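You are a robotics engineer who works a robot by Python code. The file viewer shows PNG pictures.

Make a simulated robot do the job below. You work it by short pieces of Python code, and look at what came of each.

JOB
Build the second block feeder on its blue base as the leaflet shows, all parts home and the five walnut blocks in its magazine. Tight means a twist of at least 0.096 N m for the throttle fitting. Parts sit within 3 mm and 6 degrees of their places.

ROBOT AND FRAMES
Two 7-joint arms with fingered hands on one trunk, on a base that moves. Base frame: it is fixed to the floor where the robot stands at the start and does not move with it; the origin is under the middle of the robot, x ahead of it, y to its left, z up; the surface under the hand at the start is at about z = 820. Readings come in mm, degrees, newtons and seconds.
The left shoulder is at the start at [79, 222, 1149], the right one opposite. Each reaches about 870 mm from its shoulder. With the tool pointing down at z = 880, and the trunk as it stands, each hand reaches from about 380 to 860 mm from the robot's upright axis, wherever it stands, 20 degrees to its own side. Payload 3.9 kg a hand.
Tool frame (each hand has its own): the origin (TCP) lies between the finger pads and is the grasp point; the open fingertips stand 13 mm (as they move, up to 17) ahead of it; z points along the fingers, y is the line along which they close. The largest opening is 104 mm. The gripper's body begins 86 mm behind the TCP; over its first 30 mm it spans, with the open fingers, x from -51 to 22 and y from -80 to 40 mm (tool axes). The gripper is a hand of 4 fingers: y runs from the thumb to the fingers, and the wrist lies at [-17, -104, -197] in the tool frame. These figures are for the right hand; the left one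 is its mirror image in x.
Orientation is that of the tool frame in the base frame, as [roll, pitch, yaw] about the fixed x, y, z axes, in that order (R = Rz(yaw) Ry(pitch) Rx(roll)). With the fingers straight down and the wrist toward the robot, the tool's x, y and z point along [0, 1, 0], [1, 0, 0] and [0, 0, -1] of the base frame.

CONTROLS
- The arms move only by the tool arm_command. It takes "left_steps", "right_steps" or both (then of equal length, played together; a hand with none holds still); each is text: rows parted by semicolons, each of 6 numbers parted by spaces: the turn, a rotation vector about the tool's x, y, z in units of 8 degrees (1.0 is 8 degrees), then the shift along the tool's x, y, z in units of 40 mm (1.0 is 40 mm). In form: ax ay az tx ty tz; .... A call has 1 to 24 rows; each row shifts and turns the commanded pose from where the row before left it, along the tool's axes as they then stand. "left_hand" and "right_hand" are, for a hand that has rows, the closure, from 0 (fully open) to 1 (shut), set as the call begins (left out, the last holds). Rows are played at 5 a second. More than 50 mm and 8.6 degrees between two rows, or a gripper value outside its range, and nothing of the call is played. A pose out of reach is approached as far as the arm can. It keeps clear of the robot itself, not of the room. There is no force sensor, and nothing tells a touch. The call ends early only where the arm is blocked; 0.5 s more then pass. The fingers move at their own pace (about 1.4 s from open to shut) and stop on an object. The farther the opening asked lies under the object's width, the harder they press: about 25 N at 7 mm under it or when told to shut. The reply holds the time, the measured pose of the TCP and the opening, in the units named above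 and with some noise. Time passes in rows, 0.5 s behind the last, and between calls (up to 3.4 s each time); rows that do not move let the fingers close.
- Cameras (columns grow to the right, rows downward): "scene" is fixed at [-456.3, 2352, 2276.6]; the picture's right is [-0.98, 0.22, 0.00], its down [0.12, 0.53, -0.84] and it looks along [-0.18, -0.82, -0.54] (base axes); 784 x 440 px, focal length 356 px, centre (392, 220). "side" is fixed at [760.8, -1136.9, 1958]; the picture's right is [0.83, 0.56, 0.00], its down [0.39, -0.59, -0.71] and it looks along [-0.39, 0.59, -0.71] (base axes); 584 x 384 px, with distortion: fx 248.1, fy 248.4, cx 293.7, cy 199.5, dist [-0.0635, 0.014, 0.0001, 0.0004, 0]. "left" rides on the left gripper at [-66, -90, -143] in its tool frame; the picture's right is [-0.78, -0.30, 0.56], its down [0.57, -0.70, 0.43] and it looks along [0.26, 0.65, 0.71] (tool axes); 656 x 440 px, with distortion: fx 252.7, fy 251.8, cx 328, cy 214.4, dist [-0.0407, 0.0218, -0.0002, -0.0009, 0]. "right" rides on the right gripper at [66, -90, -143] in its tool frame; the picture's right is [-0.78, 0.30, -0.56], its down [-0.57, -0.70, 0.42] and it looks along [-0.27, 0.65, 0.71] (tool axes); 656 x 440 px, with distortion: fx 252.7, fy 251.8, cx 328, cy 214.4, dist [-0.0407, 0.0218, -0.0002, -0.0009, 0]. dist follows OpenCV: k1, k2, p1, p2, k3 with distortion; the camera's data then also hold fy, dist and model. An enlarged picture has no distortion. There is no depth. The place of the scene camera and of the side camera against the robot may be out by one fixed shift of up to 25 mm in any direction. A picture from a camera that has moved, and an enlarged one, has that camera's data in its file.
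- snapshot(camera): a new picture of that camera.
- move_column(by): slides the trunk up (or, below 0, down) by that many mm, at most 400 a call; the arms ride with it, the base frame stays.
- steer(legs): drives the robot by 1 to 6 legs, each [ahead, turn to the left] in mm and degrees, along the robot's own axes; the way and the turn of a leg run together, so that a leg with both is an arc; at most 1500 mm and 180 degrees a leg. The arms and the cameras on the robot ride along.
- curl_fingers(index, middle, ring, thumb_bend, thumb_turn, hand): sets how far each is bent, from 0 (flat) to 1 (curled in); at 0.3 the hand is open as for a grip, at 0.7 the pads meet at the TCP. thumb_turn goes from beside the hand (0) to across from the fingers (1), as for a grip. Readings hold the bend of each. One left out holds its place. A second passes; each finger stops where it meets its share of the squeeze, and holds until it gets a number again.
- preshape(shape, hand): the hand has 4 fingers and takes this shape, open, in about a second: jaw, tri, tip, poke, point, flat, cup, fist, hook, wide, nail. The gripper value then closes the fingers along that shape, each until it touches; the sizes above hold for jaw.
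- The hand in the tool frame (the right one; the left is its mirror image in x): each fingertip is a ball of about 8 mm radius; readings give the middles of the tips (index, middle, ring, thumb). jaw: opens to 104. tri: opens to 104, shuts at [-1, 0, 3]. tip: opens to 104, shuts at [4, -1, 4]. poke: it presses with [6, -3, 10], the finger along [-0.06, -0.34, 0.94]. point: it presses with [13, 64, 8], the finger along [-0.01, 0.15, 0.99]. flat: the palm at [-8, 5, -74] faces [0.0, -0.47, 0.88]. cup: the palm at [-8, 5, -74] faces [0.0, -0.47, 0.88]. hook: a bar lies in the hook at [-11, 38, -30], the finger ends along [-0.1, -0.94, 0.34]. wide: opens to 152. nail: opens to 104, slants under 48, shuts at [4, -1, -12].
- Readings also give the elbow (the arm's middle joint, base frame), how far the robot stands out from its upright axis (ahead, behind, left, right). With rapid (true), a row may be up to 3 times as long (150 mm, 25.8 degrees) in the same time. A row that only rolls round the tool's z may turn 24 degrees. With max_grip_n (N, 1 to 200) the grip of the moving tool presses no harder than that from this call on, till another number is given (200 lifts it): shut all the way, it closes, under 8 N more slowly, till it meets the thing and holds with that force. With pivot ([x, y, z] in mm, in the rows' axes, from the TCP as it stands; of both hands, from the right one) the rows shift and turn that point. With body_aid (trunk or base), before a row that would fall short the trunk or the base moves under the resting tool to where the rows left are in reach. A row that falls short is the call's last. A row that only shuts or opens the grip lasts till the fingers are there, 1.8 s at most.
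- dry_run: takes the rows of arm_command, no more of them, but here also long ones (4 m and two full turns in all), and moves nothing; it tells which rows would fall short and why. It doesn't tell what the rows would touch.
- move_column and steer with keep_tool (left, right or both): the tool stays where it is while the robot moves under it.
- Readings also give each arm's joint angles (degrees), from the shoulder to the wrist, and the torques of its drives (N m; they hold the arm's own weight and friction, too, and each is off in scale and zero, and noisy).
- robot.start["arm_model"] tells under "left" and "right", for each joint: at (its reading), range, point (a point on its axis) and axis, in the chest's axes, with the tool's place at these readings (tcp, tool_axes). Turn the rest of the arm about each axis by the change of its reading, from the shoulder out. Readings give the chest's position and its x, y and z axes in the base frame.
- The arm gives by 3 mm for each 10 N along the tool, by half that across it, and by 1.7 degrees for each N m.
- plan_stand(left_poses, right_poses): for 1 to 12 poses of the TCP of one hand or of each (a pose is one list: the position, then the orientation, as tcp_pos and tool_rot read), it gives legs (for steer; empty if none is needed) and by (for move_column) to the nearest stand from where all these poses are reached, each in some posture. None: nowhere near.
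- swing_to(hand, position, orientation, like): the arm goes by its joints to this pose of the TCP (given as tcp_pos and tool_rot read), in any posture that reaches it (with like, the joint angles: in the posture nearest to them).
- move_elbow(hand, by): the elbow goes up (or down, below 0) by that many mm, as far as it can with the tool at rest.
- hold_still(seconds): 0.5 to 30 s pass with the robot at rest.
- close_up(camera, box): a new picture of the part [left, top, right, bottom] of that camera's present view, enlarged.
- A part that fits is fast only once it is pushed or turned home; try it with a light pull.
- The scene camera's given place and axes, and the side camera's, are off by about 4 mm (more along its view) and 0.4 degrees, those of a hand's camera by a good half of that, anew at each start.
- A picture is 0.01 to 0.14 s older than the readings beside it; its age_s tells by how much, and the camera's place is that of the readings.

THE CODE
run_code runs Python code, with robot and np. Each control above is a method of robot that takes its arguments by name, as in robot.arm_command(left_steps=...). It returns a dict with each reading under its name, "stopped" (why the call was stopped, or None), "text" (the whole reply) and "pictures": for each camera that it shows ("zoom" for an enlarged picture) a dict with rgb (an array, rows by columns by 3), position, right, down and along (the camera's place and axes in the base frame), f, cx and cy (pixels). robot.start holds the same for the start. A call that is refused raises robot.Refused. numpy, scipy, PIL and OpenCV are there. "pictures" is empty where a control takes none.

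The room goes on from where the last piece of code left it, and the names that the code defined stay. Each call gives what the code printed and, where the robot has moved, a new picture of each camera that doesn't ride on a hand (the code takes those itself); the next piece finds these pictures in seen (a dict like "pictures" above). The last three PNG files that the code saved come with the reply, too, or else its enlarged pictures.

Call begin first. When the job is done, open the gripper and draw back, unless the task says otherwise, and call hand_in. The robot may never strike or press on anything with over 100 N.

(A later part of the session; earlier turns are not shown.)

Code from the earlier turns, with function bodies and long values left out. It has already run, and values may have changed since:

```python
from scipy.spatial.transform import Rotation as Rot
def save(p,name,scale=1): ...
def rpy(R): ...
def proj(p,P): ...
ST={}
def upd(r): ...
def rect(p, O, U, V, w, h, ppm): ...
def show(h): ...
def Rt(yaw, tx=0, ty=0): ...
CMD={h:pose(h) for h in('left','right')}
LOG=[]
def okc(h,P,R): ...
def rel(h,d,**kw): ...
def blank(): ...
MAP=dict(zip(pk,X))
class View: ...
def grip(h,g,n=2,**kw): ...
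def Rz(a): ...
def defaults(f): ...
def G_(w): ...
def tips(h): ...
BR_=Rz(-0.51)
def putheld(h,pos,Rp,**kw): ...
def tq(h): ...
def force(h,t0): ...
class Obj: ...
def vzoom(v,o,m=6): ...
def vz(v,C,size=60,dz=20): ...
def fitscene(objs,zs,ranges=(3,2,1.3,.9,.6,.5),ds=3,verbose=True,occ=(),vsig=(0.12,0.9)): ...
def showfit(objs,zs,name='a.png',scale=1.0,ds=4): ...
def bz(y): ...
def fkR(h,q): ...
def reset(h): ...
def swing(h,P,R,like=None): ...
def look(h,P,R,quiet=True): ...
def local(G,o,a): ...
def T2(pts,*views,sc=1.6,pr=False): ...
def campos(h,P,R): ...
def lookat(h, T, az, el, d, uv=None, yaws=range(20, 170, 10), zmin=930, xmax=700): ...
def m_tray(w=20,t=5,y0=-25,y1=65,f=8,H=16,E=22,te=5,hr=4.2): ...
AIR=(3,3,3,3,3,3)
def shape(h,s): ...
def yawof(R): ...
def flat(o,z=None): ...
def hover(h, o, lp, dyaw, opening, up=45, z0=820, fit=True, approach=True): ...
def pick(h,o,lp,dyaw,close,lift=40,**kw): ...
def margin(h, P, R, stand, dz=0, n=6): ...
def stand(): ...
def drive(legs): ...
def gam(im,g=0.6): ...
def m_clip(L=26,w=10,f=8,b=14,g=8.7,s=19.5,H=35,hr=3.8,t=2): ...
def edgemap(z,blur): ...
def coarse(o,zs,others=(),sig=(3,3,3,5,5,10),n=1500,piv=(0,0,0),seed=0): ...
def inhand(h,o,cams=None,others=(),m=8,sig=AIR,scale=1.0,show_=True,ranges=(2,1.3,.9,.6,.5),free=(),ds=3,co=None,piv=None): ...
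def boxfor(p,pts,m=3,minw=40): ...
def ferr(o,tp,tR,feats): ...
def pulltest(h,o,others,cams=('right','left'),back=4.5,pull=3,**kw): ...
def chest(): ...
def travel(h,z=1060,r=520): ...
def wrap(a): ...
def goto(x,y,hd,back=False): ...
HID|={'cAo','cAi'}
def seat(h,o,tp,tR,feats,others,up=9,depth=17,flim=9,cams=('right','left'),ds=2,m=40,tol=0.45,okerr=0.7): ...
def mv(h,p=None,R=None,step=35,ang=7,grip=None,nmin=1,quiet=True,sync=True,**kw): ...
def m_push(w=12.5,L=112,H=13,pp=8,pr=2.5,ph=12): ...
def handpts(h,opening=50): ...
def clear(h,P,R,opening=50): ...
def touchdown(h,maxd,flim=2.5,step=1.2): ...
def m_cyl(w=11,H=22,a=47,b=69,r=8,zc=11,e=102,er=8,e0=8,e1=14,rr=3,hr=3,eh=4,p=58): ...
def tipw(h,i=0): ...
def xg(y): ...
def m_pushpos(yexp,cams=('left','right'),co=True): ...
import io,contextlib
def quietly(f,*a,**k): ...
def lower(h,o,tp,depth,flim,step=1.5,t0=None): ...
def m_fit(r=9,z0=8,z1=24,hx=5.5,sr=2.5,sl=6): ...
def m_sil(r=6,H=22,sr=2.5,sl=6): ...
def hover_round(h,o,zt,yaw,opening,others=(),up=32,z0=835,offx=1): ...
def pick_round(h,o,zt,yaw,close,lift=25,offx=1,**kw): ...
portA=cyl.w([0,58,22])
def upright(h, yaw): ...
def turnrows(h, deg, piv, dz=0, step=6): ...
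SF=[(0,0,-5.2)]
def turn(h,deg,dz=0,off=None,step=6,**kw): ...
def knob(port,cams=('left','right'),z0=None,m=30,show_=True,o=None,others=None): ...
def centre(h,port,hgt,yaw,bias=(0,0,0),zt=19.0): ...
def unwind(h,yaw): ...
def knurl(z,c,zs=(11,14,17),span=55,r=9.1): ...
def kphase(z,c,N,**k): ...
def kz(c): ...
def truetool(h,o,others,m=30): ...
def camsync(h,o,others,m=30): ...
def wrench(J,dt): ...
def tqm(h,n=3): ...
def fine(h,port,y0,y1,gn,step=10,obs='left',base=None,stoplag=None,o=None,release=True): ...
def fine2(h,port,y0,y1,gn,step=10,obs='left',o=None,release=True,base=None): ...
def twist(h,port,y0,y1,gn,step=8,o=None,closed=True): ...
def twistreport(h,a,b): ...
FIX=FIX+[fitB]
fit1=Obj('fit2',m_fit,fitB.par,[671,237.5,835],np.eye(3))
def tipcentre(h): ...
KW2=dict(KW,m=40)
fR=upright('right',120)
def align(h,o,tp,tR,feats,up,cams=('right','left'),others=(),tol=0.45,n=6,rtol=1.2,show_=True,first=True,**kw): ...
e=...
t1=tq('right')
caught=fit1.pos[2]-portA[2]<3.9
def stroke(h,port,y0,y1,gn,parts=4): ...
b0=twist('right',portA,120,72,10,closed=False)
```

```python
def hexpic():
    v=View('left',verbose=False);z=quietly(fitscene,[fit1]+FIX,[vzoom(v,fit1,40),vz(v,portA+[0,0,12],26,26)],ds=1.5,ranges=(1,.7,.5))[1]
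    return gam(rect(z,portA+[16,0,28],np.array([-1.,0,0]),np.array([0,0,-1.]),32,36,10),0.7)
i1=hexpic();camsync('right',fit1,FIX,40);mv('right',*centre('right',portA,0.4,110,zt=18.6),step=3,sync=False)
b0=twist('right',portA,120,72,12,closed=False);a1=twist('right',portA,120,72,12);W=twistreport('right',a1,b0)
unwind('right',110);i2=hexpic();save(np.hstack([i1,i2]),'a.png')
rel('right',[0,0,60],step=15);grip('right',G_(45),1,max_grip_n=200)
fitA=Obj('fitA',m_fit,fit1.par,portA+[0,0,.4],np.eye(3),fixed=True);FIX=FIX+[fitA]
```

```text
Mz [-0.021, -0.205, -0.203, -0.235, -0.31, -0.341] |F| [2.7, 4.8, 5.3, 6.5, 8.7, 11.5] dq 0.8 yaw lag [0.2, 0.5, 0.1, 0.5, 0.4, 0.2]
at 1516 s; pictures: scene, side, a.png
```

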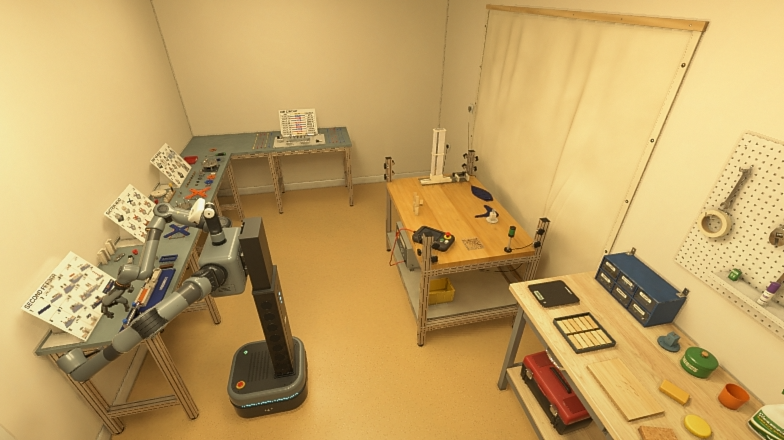

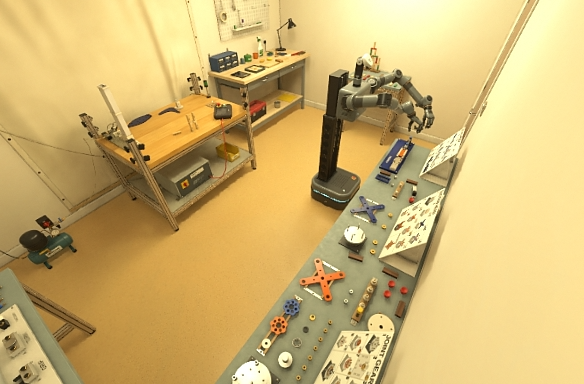

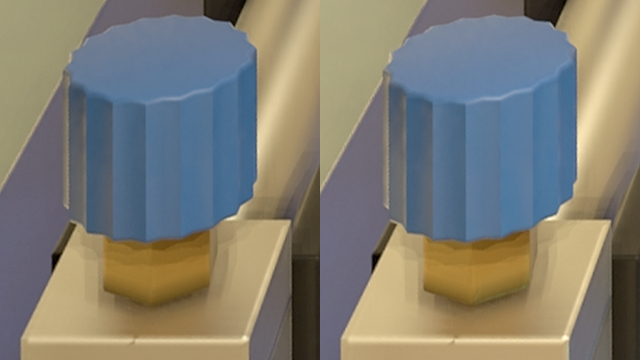

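```python
def travel(h,z=1050,r=540):
    c,hd=chest();P=np.r_[c[:2],0]+Rz(hd)@[r,230 if h=='left' else -230,z];R=Rt(90+hd)
    if CMD[h][0][2]<z-60:
        up=np.r_[CMD[h][0][:2]+0.15*(P[:2]-CMD[h][0][:2]),max(CMD[h][0][2],990)]
        if okc(h,up,CMD[h][1]): mv(h,up)
    if okc(h,P,R): mv(h,P,R)
    elif CMD[h][0][2]>=985: print('swinging',h);swing(h,P,R,[60,70,-50,130,60,-75,60])
    else: raise RuntimeError('travel: '+okc.t[:250])
travel('right');travel('left');show('left');show('right')
goto(10,520,0);drive([[110,0]])
C=np.array([785,290,835.]);zs=[]
for P,R in[([700,260,960],Rt(75)),([800,140,965],Rt(110))]:
    print(clear('right',np.array(P),R))
    v=look('right',P,R);print(proj(v.p,C));zs.append(vz(v,C,[60,120],45))
save(np.hstack([z['rgb'] for z in zs]),'a.png')
```

```text
swinging left
left [560.7, 1001.8, 1049.9] [179.9, 0.4, 89.1] w 36.0 q [46.5, 85.1, -34.0, 132.2, 66.0, -76.9, 60.8] t 1523.7
left [560.7, 1001.8, 1049.9] [179.9, 0.4, 89.1] w 36.0 q [46.5, 85.1, -34.0, 132.2, 66.0, -76.9, 60.8] t 1523.7
right [555.0, 540.1, 1050.4] [-179.9, -0.2, 89.1] w 43.7 q [116.0, 96.0, -111.5, 134.0, 71.9, -56.6, 67.5] t 1523.7
stand [ 12.6 779.  -91.7] chest [17.2, 779.2, 1154.1] -91.28
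stand [  7.6 518.7 -91.5] chest [12.3, 520.0, 1152.3] -91.37
stand [ 13.2 523.    0.4] chest [11.9, 520.4, 1153.0] 0.65
stand [120.1 523.5   0.6] chest [122.8, 522.2, 1152.2] 0.61
{'leafL': (219, 4), 'leafS': (135, 1), 'wall': (196, 6)}
[253.79 220.05]
{'leafL': (296, 6), 'leafS': (17, 0), 'wall': (87, 2)}
[158.36 199.99]
at 1539 s; pictures: scene, side, a.png
```

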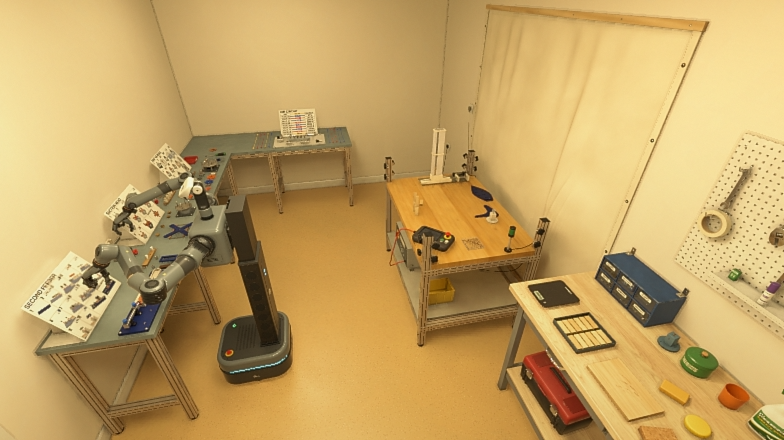

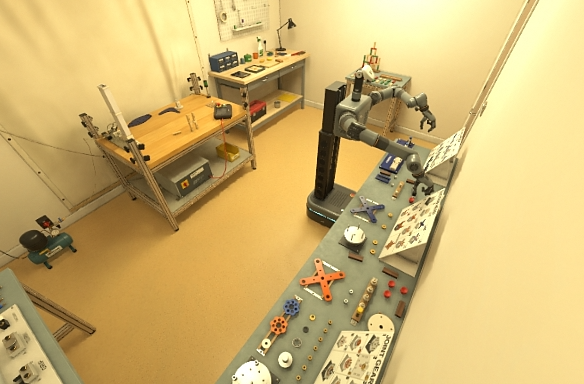

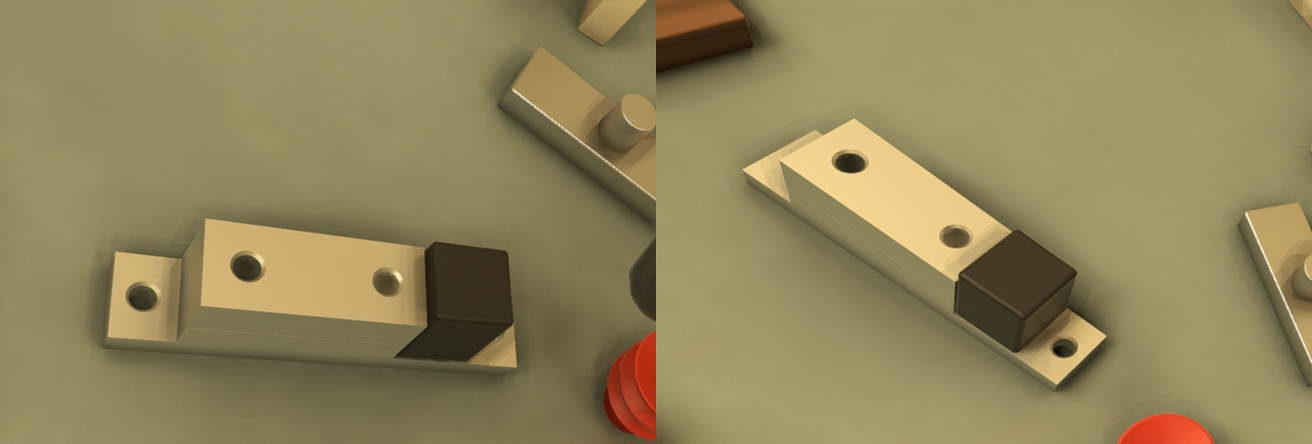

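```python
def look(h,P,R,quiet=True):
    c=clear(h,np.array(P,float),R,ST[h+'_grip_width'])
    if min(v[0] for v in c.values())<12: print('TOO CLOSE',c);return None
    if not okc(h,P,R): print('NO',P,okc.t[:260]);return None
    mv(h,P,R);return View(h,verbose=not quiet)
mv('right',[740,230,965],Rt(100))
G=T2({'p1':(248,266,850-656,161),'p2':(387,282,956-656,236),'b1':(206,219,854-656,119),'b2':(201,305,780-656,160),'f1':(115,252,817-656,130),'f2':(107,335,742-656,169),'f2b':(104,348,747-656,185),'f3':(517,366,1058-656,384),'c1':(431,243,1017-656,230),'c2':(432,321,959-656,272),'c3':(511,322,1022-656,315),'c4':(508,252,1076-656,270)},zs[0],zs[1],sc=1)
local(G,'p2','p1')
```

```text
L 33.9 yaw 15.02 [766.67 283.7  853.53]
   p1 [  0.   33.9 853.6]
   p2 [  0.    0.  853.5]
   b1 [ 10.9  43.7 853.4]
   b2 [-10.8  43.7 853.3]
   f1 [ 11.4  58.7 828.5]
   f2 [-10.7  58.9 829.3]
   f2b [-11.1  58.2 821.5]
   f3 [-10.8 -47.3 830. ]
   c1 [ 10.6 -10.4 857.6]
   c2 [-10.3 -10.  857.5]
   c3 [-10.2 -30.7 859.9]
   c4 [  9.9 -31.2 860.1]
at 1541 s; pictures: scene, side
```

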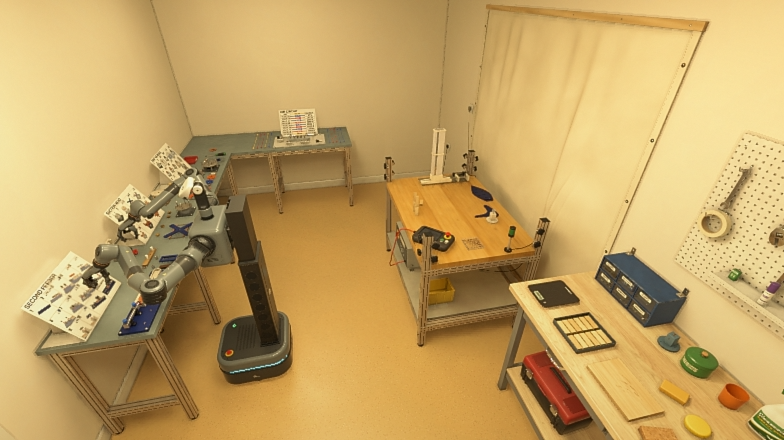

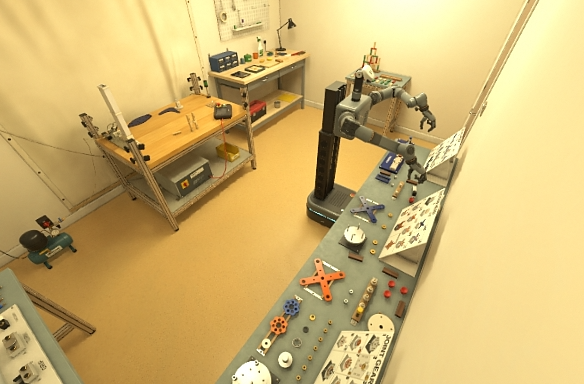

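```python
def m_valve(w=11,L=53,f=8,b0=-16,b1=38,H=32,c0=-37,cw=10.7,cH=38,p1=28.2,p2=-5.8,pr=4,hr=4):
    return [('b',-w,w,-L,L,0,f),('b',-w,w,b0,b1,f,H),('b',-cw,cw,c0,b0,f,cH),('h',0,p1,pr,H),('h',0,p2,pr,H),('h',0,46,hr,f),('h',0,-46,hr,f)]
valve=Obj('valve',m_valve,None,np.r_[(G['p2']+Rz(15)@[0,5.7,0])[:2],821],Rz(15),sig=(3,3,1,.3,.3,3),free=list(defaults(m_valve)),psig=1.5)
z2=fitscene([valve],zs,ds=2,ranges=(1.5,1,.7,.5));showfit([valve],z2,'b.png',ds=3);flat(valve,820)
lp=[0,5,23.5]
if hover('right',valve,lp,90,42,up=42):
    print(clear('right',valve.w(lp),Rt(105),42))
```

```text
valve [765.21 289.47 821.07] rpy [-0.12 -0.14 15.01] ['322/350', '308/357'] sd [0.78 0.75 0.74 0.15 0.16 0.11] {'w': 11.0, 'L': 53.1, 'f': 8.2, 'b0': -16.2, 'b1': 38.0, 'H': 32.3, 'c0': -37.5, 'cw': 10.5, 'cH': 37.7, 'p1': 28.1, 'p2': -5.9, 'pr': 4.0, 'hr': 3.9}
  valve [766.45 289.74 820.08] rpy [-0.03 -0.05 15.1 ] ['128/144'] sd [0.98 0.98 0.37 0.17 0.15 0.19] 
moved [1.24 0.27 0.  ] view corr [ 0.01  0.04 -0.   -0.06 -0.01 -0.4 ]
{'leafL': (147, 6), 'leafS': (161, 16), 'wall': (126, 2)}
at 1543 s; pictures: scene, side, b.png, a.png
```

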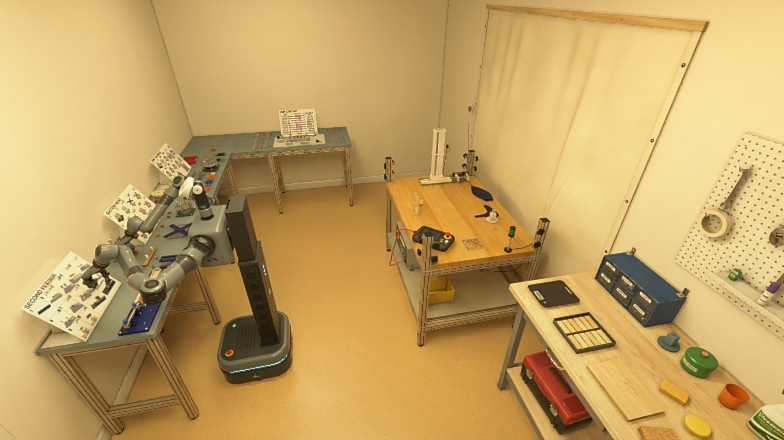

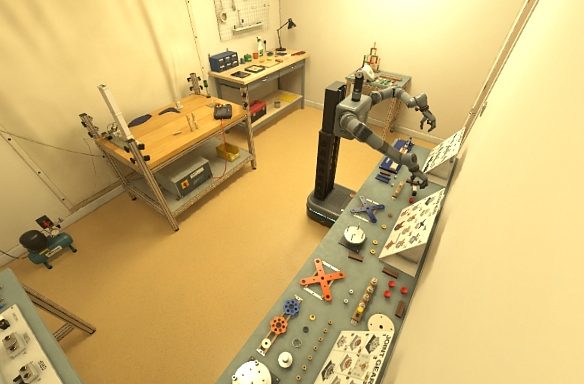

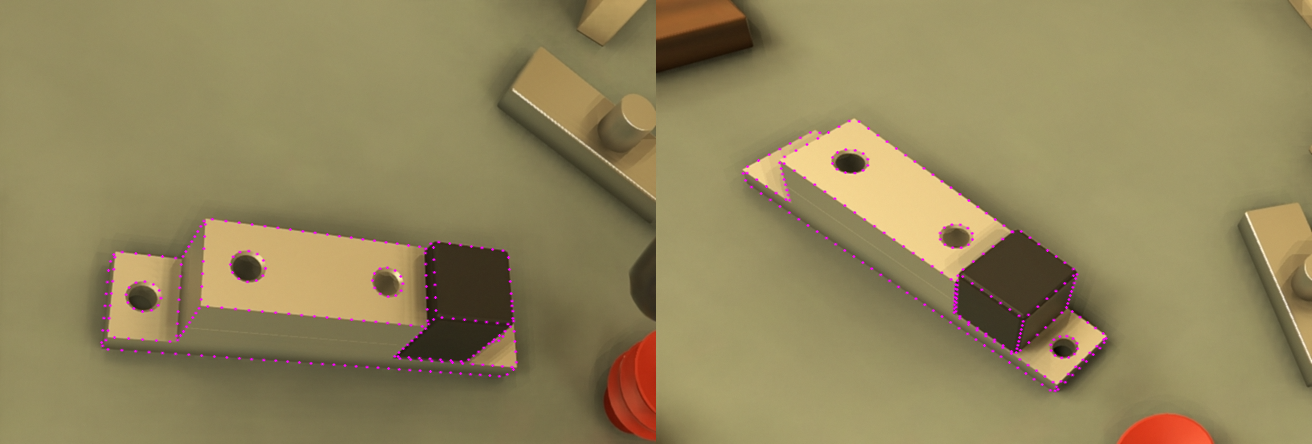

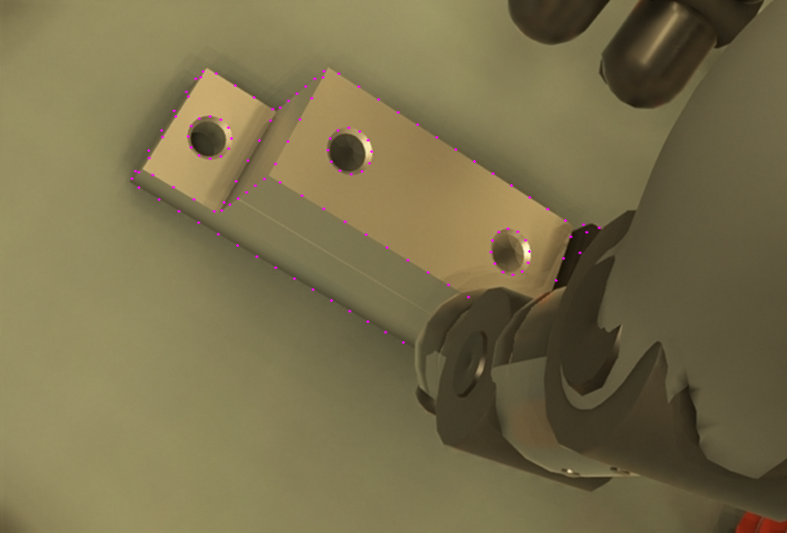

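```python
valve.par.update(L=53,f=8,H=32.1,p1=28,p2=-6,b0=-16,b1=38)
pick('right',valve,lp,90,14,lift=50)
inhand('right',valve,ds=2,m=15,co=(2,2,2,3,3,3),show_=False)
mv('right',[720,290,980]);travel('right');drive([[-150,0]]);goto(-40,800,0)
tv=np.r_[(MAP['vA']+MAP['vB'])[:2]/2,836];VF=[(0,46,0),(0,-46,0)]
P=[570,1060,915];R=Rt(45,-10,-5)
if okc('left',P,R): mv('left',P,R)
else: print(okc.t[:200])
print(okc('right',tv+[0,5,24],Rt(89.5)))
putheld('right',tv+[-5,0,110],BR_);putheld('right',tv+[-3,0,26],BR_,step=15);show('right')
HID|={'vA','vB'}
inhand('right',valve,('right','left'),FIX,ds=2,m=45,co=(2,2,2,3,3,3))
```

```text
F down [-0.7  -0.11  0.5 ] err [-0.05  1.83  1.1 ]
right w 15.8 [[7.9, 14.0, 3.1], [-11.0, 14.8, 3.5], [-30.4, -6.8, -61.0], [0.0, -19.7, 3.1]] tq [17.42, 2.81, 9.41, -1.05, -0.77, 0.53, -0.02]
right w 17.3 [[7.9, 14.0, 3.1], [-11.0, 14.8, 3.5], [-29.8, -5.5, -64.8], [-0.1, -19.2, 0.8]] tq [18.12, 1.56, 9.45, -1.59, -0.94, 0.73, -0.06]
  coarse [-0.94 -1.03 -0.5   1.    1.07 -0.25]
  valve [764.38 289.08 870.25] rpy [ 0.94  0.56 14.72] ['148/153'] sd [1.   0.94 1.04 0.34 0.34 0.34] 
stand [-26.2 519.4   0.6] chest [-24.2, 520.4, 1147.9] 0.72
stand [-29.6 521.3  93. ] chest [-27.4, 521.3, 1147.0] 93.0
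stand [-41.7 800.3  93.3] chest [-42.8, 802.6, 1147.4] 93.04
stand [-45.1 800.6   0.6] chest [-41.4, 801.7, 1148.2] 0.5
True
right [503.2, 816.5, 885.1] [179.6, 0.9, 90.0] w 14.9 q [103.9, 43.2, -113.1, 117.8, 50.0, -60.9, 113.8] t 1571.2
  coarse [-1.63  0.71  1.08  3.78  0.94  1.27]
  valve [500.96 811.61 860.99] rpy [3.84 1.12 1.23] ['162/172', '214/273'] sd [0.1  0.13 0.13 0.12 0.12 0.08] 
  clipA (fixed) ['106/120', '87/119']
  clipB (fixed) ['108/152']
  guide (fixed) ['107/178']
  push (fixed) ['2/10']
  cyl (fixed) ['54/57', '158/197']
  fitB (fixed) ['1/4']
  fitA (fixed) ['66/102']
at 1571 s; pictures: scene, side, a.png
```

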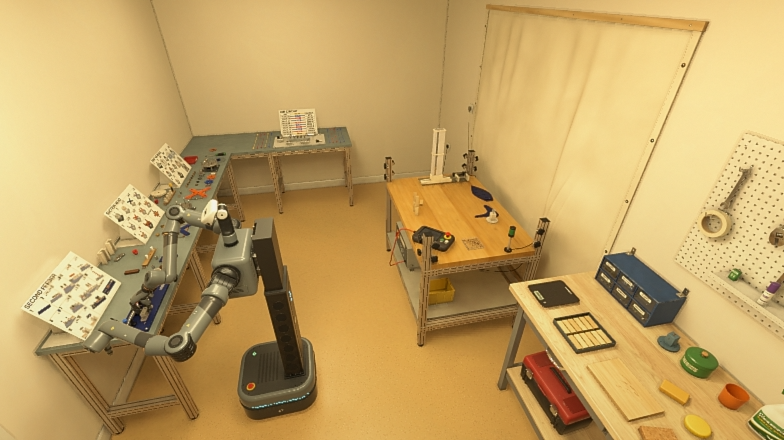

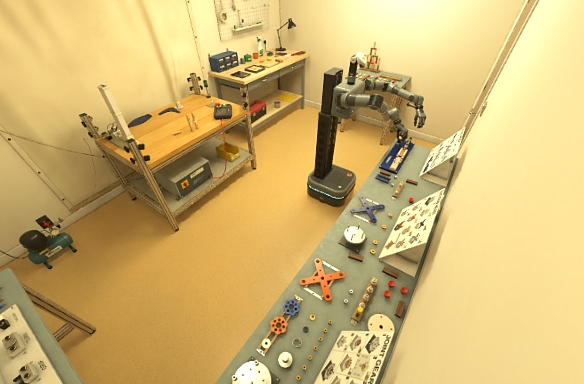

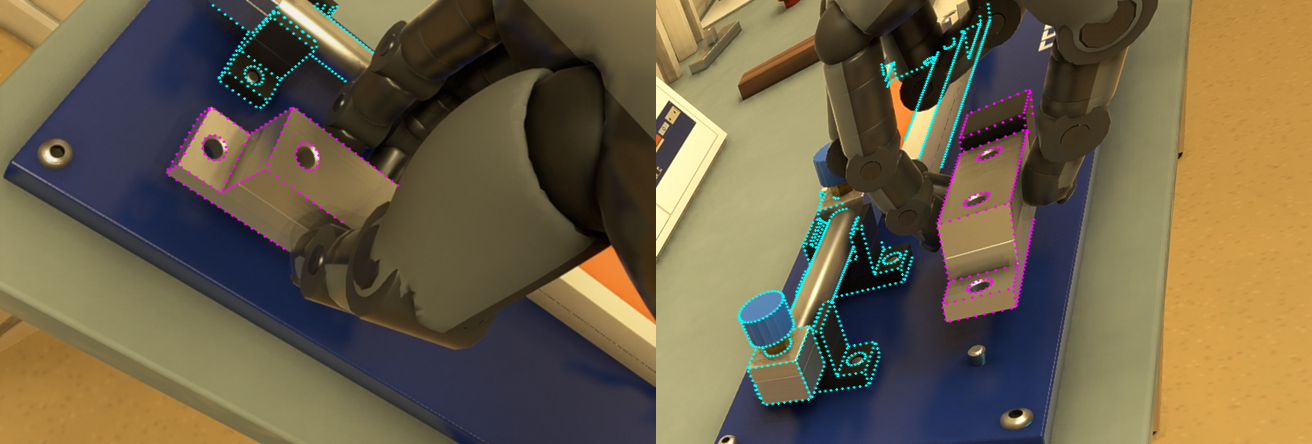

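```python
putheld('right',tv+[0,0,16],BR_,step=6,ang=3,sync=False);inhand('right',valve,('right','left'),FIX,ds=2,m=45,show_=False,ranges=(3,2,1.3,.9,.6))
if seat('right',valve,tv,BR_,VF,FIX,m=45,up=9.5,depth=18):
    dz=pulltest('right',valve,FIX,back=seat.zs-CMD['right'][0][2],pull=3,ds=2,m=45)
    if dz<0.6:
        grip('right',G_(34),2);rel('right',[-2,0,70],step=12);print('released')
```

```text
valve [503.62 811.72 852.09] rpy [ 1.47  1.38 -1.69] ['165/179', '226/272'] sd [0.1  0.11 0.14 0.13 0.14 0.09] 
  clipA (fixed) ['111/119', '81/122']
  clipB (fixed) ['76/105']
  guide (fixed) ['75/121']
  push (fixed) ['5/7']
  cyl (fixed) ['41/44', '148/176']
  fitB (fixed) []
  fitA (fixed) ['64/102']
 align 0 [[0.07, 0.32, 10.44], [0.81, 0.32, 9.97]] rot [ 0.29 -1.42  0.46] ['165/176', '216/280']
 align 1 [[0.14, 0.15, 10.46], [0.78, 0.15, 9.59]] rot [ 0.54 -0.73  0.39] ['168/177', '219/276']
 align 2 [[0.69, 0.53, 10.44], [-0.14, 0.56, 8.73]] rot [ 1.06 -0.2  -0.52] ['165/174', '220/276']
 align 3 [[-0.4, -0.05, 10.09], [0.38, -0.05, 9.45]] rot [0.4  0.49 0.49] ['168/174', '219/278']
nominal height, lag, Fz: [(np.float64(8.3), 0.3, 0.0), (np.float64(6.8), 2.0, 0.0), (np.float64(5.3), 2.3, -1.2), (np.float64(3.8), 3.1, -4.0), (np.float64(2.3), 4.4, -4.5), (np.float64(0.8), 4.8, -6.3), (np.float64(-0.7), 5.2, -8.7), (np.float64(-2.2), 5.4, -9.7)]
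  coarse [-1.12  2.2   4.68 -1.3  -0.89 -0.2 ]
  valve [504.62 811.14 840.2 ] rpy [-1.7  -0.33 -0.18] ['170/174', '229/291'] sd [0.1  0.13 0.14 0.13 0.12 0.08] 
  clipA (fixed) ['99/104', '84/120']
  clipB (fixed) ['35/51']
  guide (fixed) ['46/82']
  push (fixed) []
  cyl (fixed) ['18/18', '137/156']
  fitB (fixed) []
  fitA (fixed) ['64/102']
seat errs [[-0.07, -0.11, 2.84], [0.44, -0.07, 5.56]]
at 1582 s; pictures: scene, side, a.png
```

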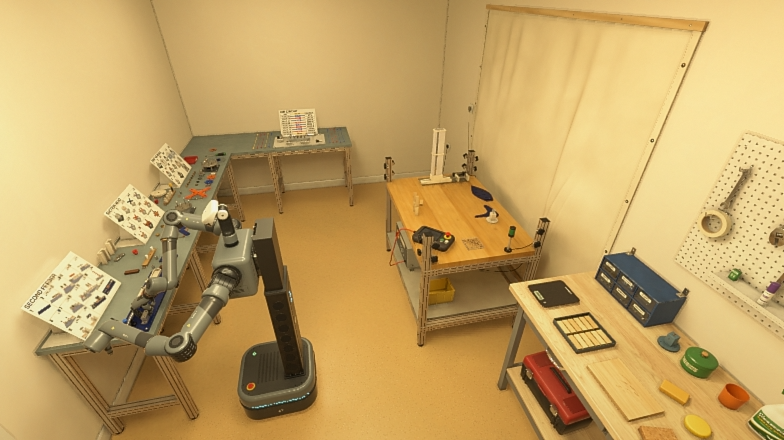

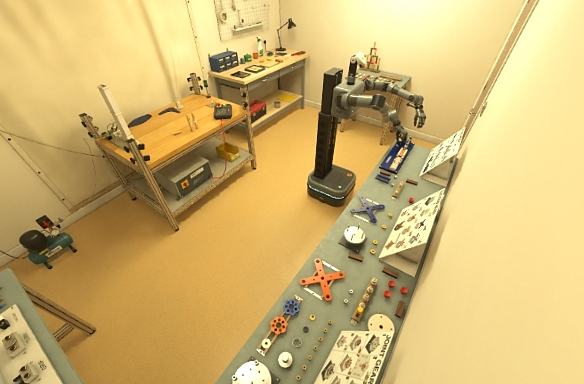

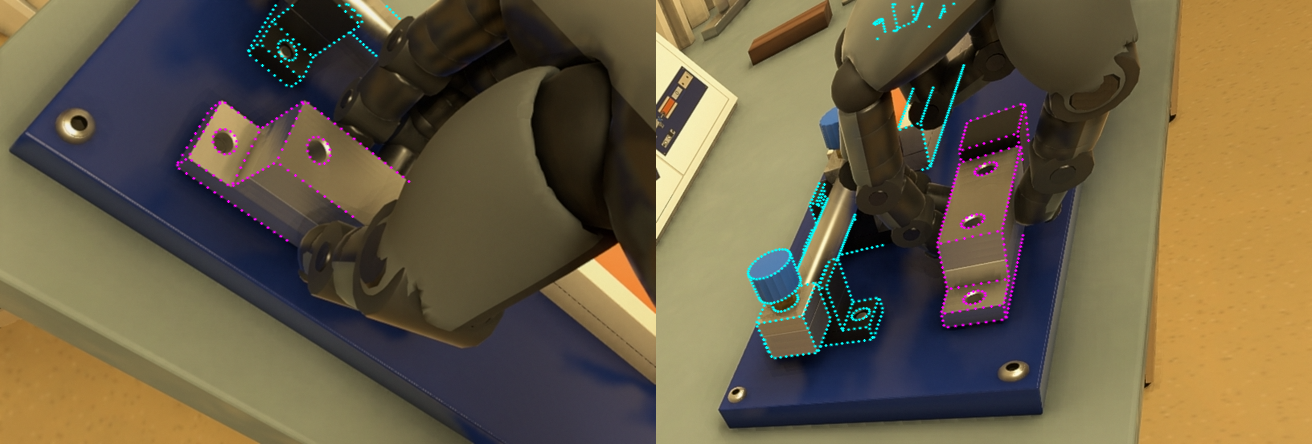

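```python
rel('right',[0,0,3.5],sync=False,step=2)
def nudge(h,d=(0,0,0),rot=(0,0,0),piv=None):
    p,R=CMD[h];piv=p if piv is None else np.array(piv,float);D=Rot.from_rotvec(np.radians(rot)).as_matrix();mv(h,piv+D@(p-piv)+d,D@R,sync=False,nmin=2)
def chk(o,tp,feats,guess=None,m=45,co=(.5,.5,2,1.5,1,1),show_=False,tR=None,others=None,cams=('right','left'),ds=2):
    o.sig=np.array(AIR,float);o.free=[];ot=FIX if others is None else others
    zs=[vzoom(View(c,verbose=False),o,m) for c in cams]
    quietly(coarse,o,zs,ot,co);z=quietly(fitscene,[o]+ot,zs,ds=ds,ranges=(1.5,1,.7,.5))
    if show_: showfit([o]+ot,z,ds=3)
    e=ferr(o,tp,BR_ if tR is None else tR,feats);print('errs',np.round(e,2).tolist(),'rpy',rpy(o.R));return e
nudge('right',rot=(0,0,-0.9),piv=valve.w([0,46,0]));print(force('right',seat.t0),LOG[-1][1]);e=chk(valve,tv,VF)
for i in range(4):
    rel('right',[0,0,-1.5],sync=False,nmin=2);F=force('right',seat.t0);print(F,LOG[-1][1])
    if F[2]<-9: break
e=chk(valve,tv,VF,show_=True,co=(.5,.5,3,2,1,1))
```

```text
[-0.23 -2.   -3.56] [-0.44  0.36  1.94]
errs [[0.05, -0.2, 2.64], [0.51, -0.16, 5.4]] rpy [-1.72 -1.09 -0.19]
[ 1.01 -0.57 -4.16] [0.06 0.46 2.64]
[ 1.05  0.29 -7.38] [0.76 0.56 4.44]
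[ 0.95 -0.91 -8.18] [1.26 0.66 5.44]
[  3.17  -0.07 -11.32] [0.86 1.16 6.44]
errs [[0.0, -0.16, 1.93], [0.3, -0.09, 5.53]] rpy [-2.25  0.3  -0.34]
at 1587 s; pictures: scene, side, a.png
```

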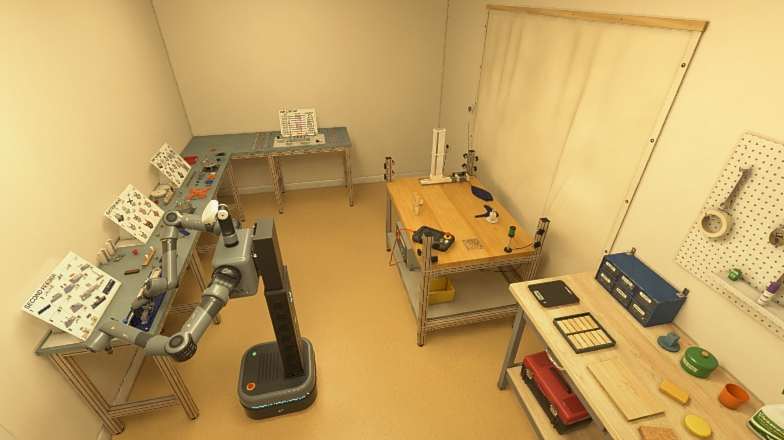

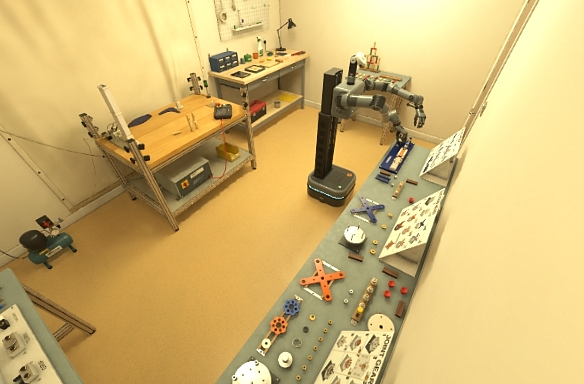

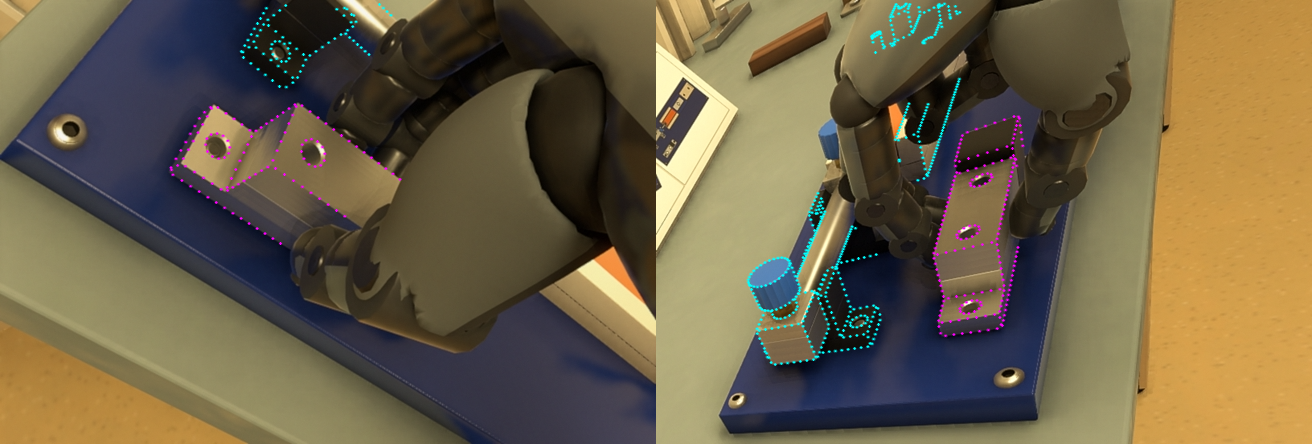

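```python
rel('right',[0,0,7.5],sync=False,step=2);print(force('right',seat.t0),LOG[-1][1]);e=chk(valve,tv,VF)
nudge('right',d=(-1.2,0,0),rot=(2.0,0,-0.5),piv=valve.w([0,0,0]));print(force('right',seat.t0),LOG[-1][1]);e=chk(valve,tv,VF)
for i in range(8):
    rel('right',[0,0,-1.5],sync=False,nmin=2);F=force('right',seat.t0);print(F,LOG[-1][1])
    if F[2]<-8: break
e=chk(valve,tv,VF,show_=True,co=(.5,.5,3,2,1,1))
```

```text
[-0.37 -1.36  4.16] [ 0.26  0.16 -0.36]
errs [[0.01, -0.19, 1.93], [0.34, -0.13, 5.45]] rpy [-2.19 -0.27 -0.29]
[-1.46 -1.85  5.51] [ 0.9   0.74 -0.08]
errs [[0.04, -0.29, 1.97], [0.49, -0.24, 4.88]] rpy [-1.81 -0.59 -0.21]
[-1.42 -3.14  2.05] [1.3  0.64 1.32]
[-1.67 -1.5  -2.02] [0.5  1.14 3.72]
[-0.19 -1.56 -4.45] [1.9  1.14 3.52]
[-1.14 -2.06 -6.75] [1.7  1.24 4.52]
[ 0.19 -0.03 -9.79] [1.2  2.24 5.62]
errs [[-0.06, -0.04, 2.44], [0.11, 0.01, 5.56]] rpy [-1.95 -2.26 -0.33]
at 1593 s; pictures: scene, side, a.png
```

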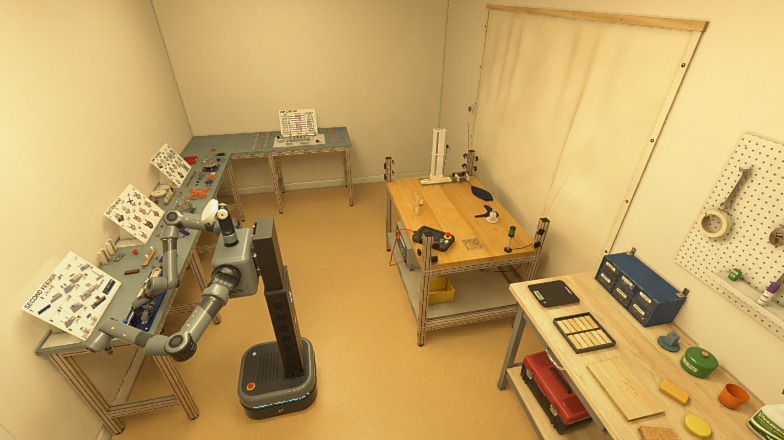

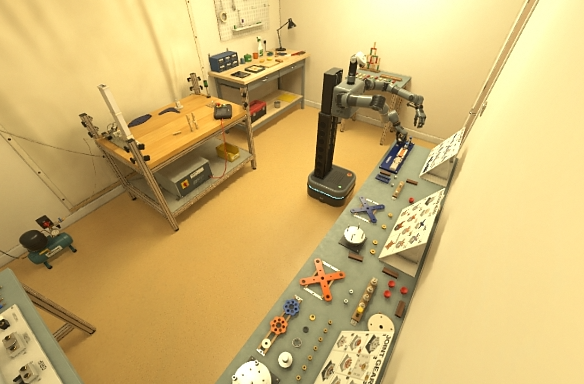

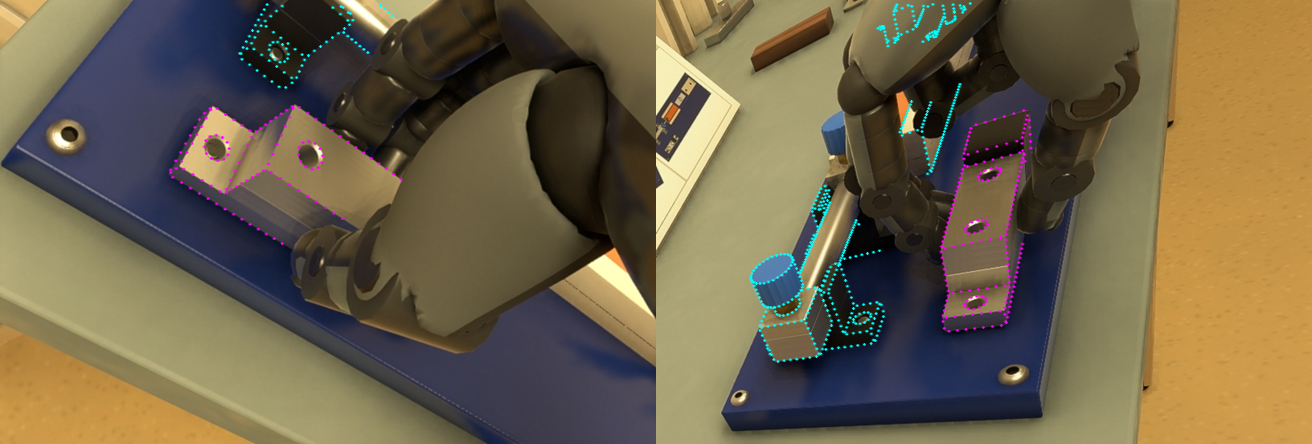

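```python
rel('right',[0.8,0,5.5],sync=False,step=2);grip('right',G_(36),2);rel('right',[0,0,75],step=12)
e=chk(valve,tv,VF,co=(.5,.5,2,2,2,1))
mv('right',None,Rt(90));shape('right','poke');upd(robot.hold_still(seconds=0.6));tips('right')
def pressat(h,P,fmax,depth=12,up=14,step=1.5,tipdrop=10):
    off=tipw(h)-CMD[h][0];T=np.array(P,float)-off+[0,0,tipdrop]
    mv(h,T+[0,0,up+25],step=20);mv(h,T+[0,0,up],step=8);mv(h,T+[0,0,5.5],step=4,sync=False);t0=None;log=[]
    for i in range(int((depth+5)/step)):
        rel(h,[0,0,-step],sync=False,nmin=2)
        if i<1: t0=tq(h)
        F=force(h,t0);log.append((round(5.5-step*(i+1),1),round(float(LOG[-1][1][2]),1),round(float(F[2]),1)))
        if -F[2]>fmax: break
    print('press',log,'tip',ST[h+'_fingertips'][0]);mv(h,T+[0,0,up+15],step=6,sync=False)
pressat('right',valve.w([0,-28,37.7]),9,depth=14)
e=chk(valve,tv,VF,show_=True,co=(.5,.5,3,2,2,1))
```

```text
errs [[-0.04, 0.08, 2.41], [0.44, 0.11, 4.9]] rpy [-1.55 -2.37 -0.14]
right w 0.0 [[6.8, 1.3, 3.5], [-10.9, -3.7, -46.2], [-30.0, -6.9, -53.0], [7.5, -3.8, -39.1]] tq [16.23, 3.2, 8.81, -1.66, -1.29, -0.25, 0.01]
press [(4.0, 1.3, 0.0), (2.5, 0.1, 0.5), (1.0, 0.2, 0.5), (-0.5, 0.9, 1.0), (-2.0, 1.3, -1.6), (-3.5, 2.7, -4.0), (-5.0, 2.5, -7.4), (-6.5, 3.4, -7.7), (-8.0, 2.0, -8.1), (-9.5, 3.2, -9.1)] tip [7.3, -0.6, 3.3]
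errs [[-0.11, -0.01, 1.89], [0.1, 0.01, 0.09]] rpy [ 1.12  0.01 -0.38]
at 1613 s; pictures: scene, side, a.png
```

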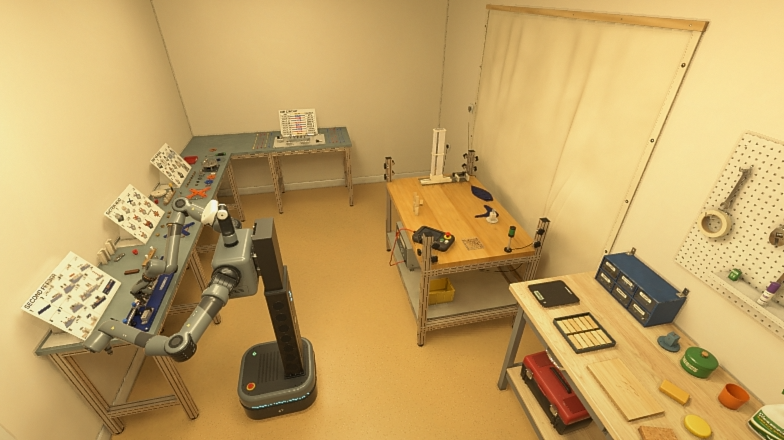

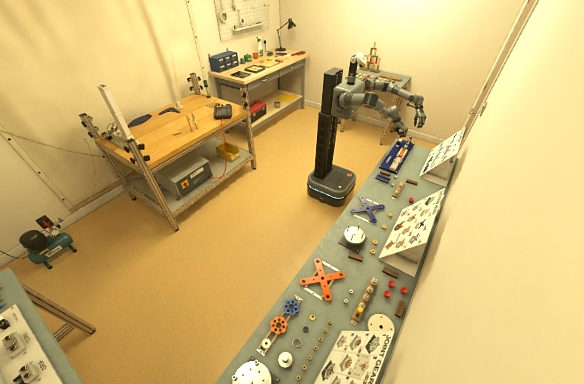

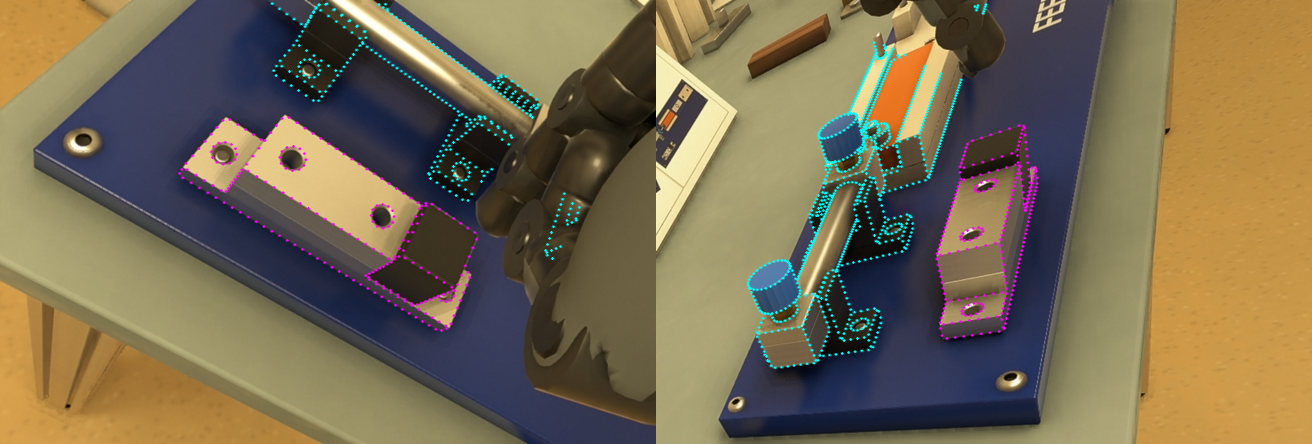

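```python
pressat('right',valve.w([0,19,32.1]),14,depth=14)
e=chk(valve,tv,VF,co=(.5,.5,1.5,1,1,1))
pressat('right',valve.w([0,-27,37.7]),11,depth=10)
e=chk(valve,tv,VF,show_=True,co=(.5,.5,1,1,1,1))
```

```text
press [(4.0, 0.4, 0.0), (2.5, 0.9, 1.6), (1.0, -1.3, 0.8), (-0.5, -0.1, 1.1), (-2.0, 0.1, -0.3), (-3.5, 0.8, -4.3), (-5.0, 1.8, -6.5), (-6.5, 3.3, -6.7), (-8.0, 4.6, -10.3), (-9.5, 6.1, -11.4), (-11.0, 7.9, -14.7)] tip [7.4, -1.2, 2.8]
errs [[-0.16, -0.02, -0.03], [0.15, -0.02, 0.01]] rpy [-0.02  0.04 -0.31]
press [(4.0, -1.1, 0.0), (2.5, -1.8, 0.7), (1.0, -1.1, 0.4), (-0.5, -0.2, 0.4), (-2.0, -0.6, -0.9), (-3.5, 0.8, -3.4), (-5.0, 2.2, -3.2), (-6.5, 4.1, -9.3), (-8.0, 4.3, -13.0)] tip [6.6, -1.4, 2.9]
errs [[-0.19, -0.07, -0.16], [0.09, -0.07, -0.03]] rpy [-0.08  0.01 -0.33]
at 1637 s; pictures: scene, side, a.png
```

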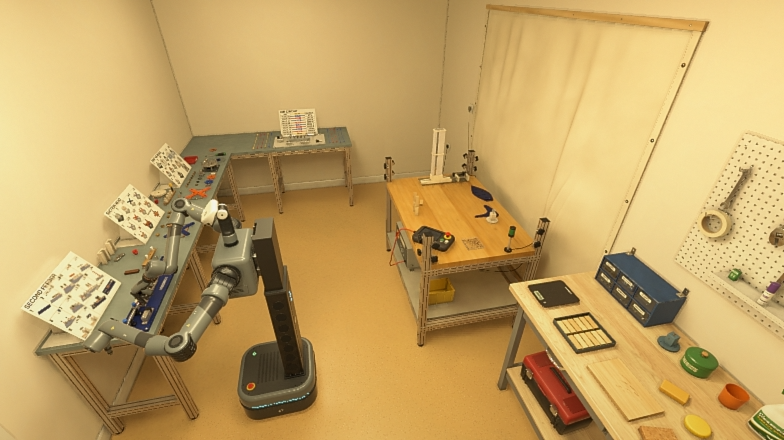

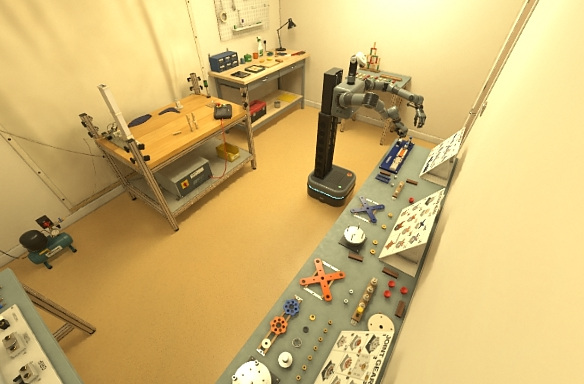

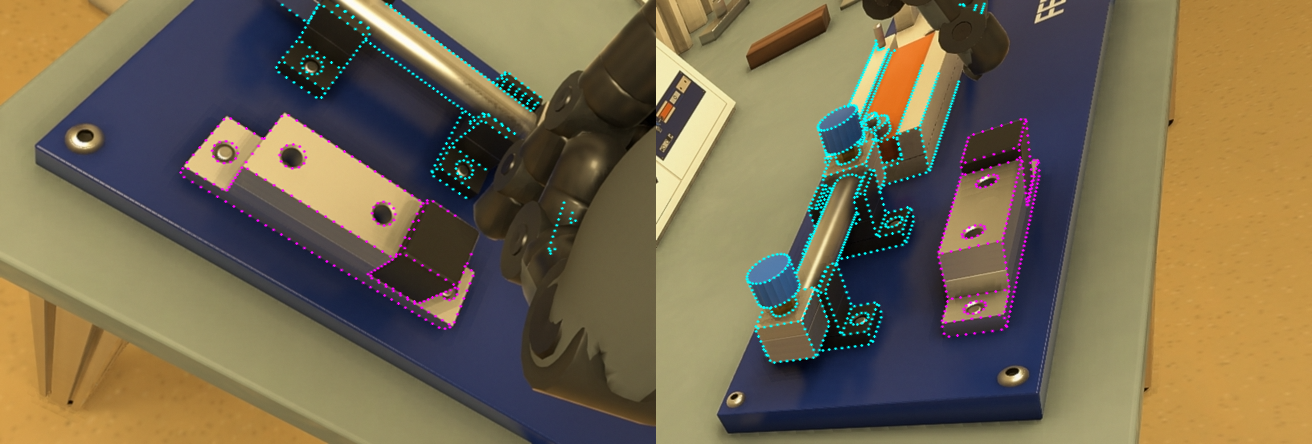

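```python
valve.pos=np.array([504.4,811.2,835.95]);valve.R=Rz(-0.35);valve.fixed=True;valve.free=[];FIX=FIX+[valve]
rel('right',[0,0,50]);shape('right','tri');grip('right',G_(36),1)
travel('right');travel('left');goto(20,560,-15)
sil=Obj('sil',m_sil,dict(r=6.4,H=26,sr=3,sl=8),[671.2,281.3,835],np.eye(3))
mv('right',[640,290,990],Rt(90))
hover_round('right',sil,23,90,34);print(sil.pos);show('right')
```

```text
stand [-42.3 801.8 -75.7] chest [-41.7, 800.9, 1147.5] -75.76
stand [ 19.8 557.8 -75.5] chest [19.7, 557.2, 1146.4] -75.79
stand [ 21.8 557.9 -15. ] chest [19.4, 558.6, 1147.9] -15.02
  coarse [ 0.39  0.1  -0.    0.   -0.    0.  ]
  sil [671.31 281.62 835.05] rpy [-0.24 -0.24  0.  ] ['113/118'] sd [1.03 1.01 0.29 0.23 0.23 0.1 ] 
moved [0.11 0.32 0.  ]
[671.31 281.62 835.  ]
right [671.6, 281.9, 889.1] [180.0, 0.1, 90.0] w 34.4 q [95.8, 49.9, -111.3, 90.5, 65.9, -33.4, 65.6] t 1660.8
at 1661 s; pictures: scene, side, a.png
```

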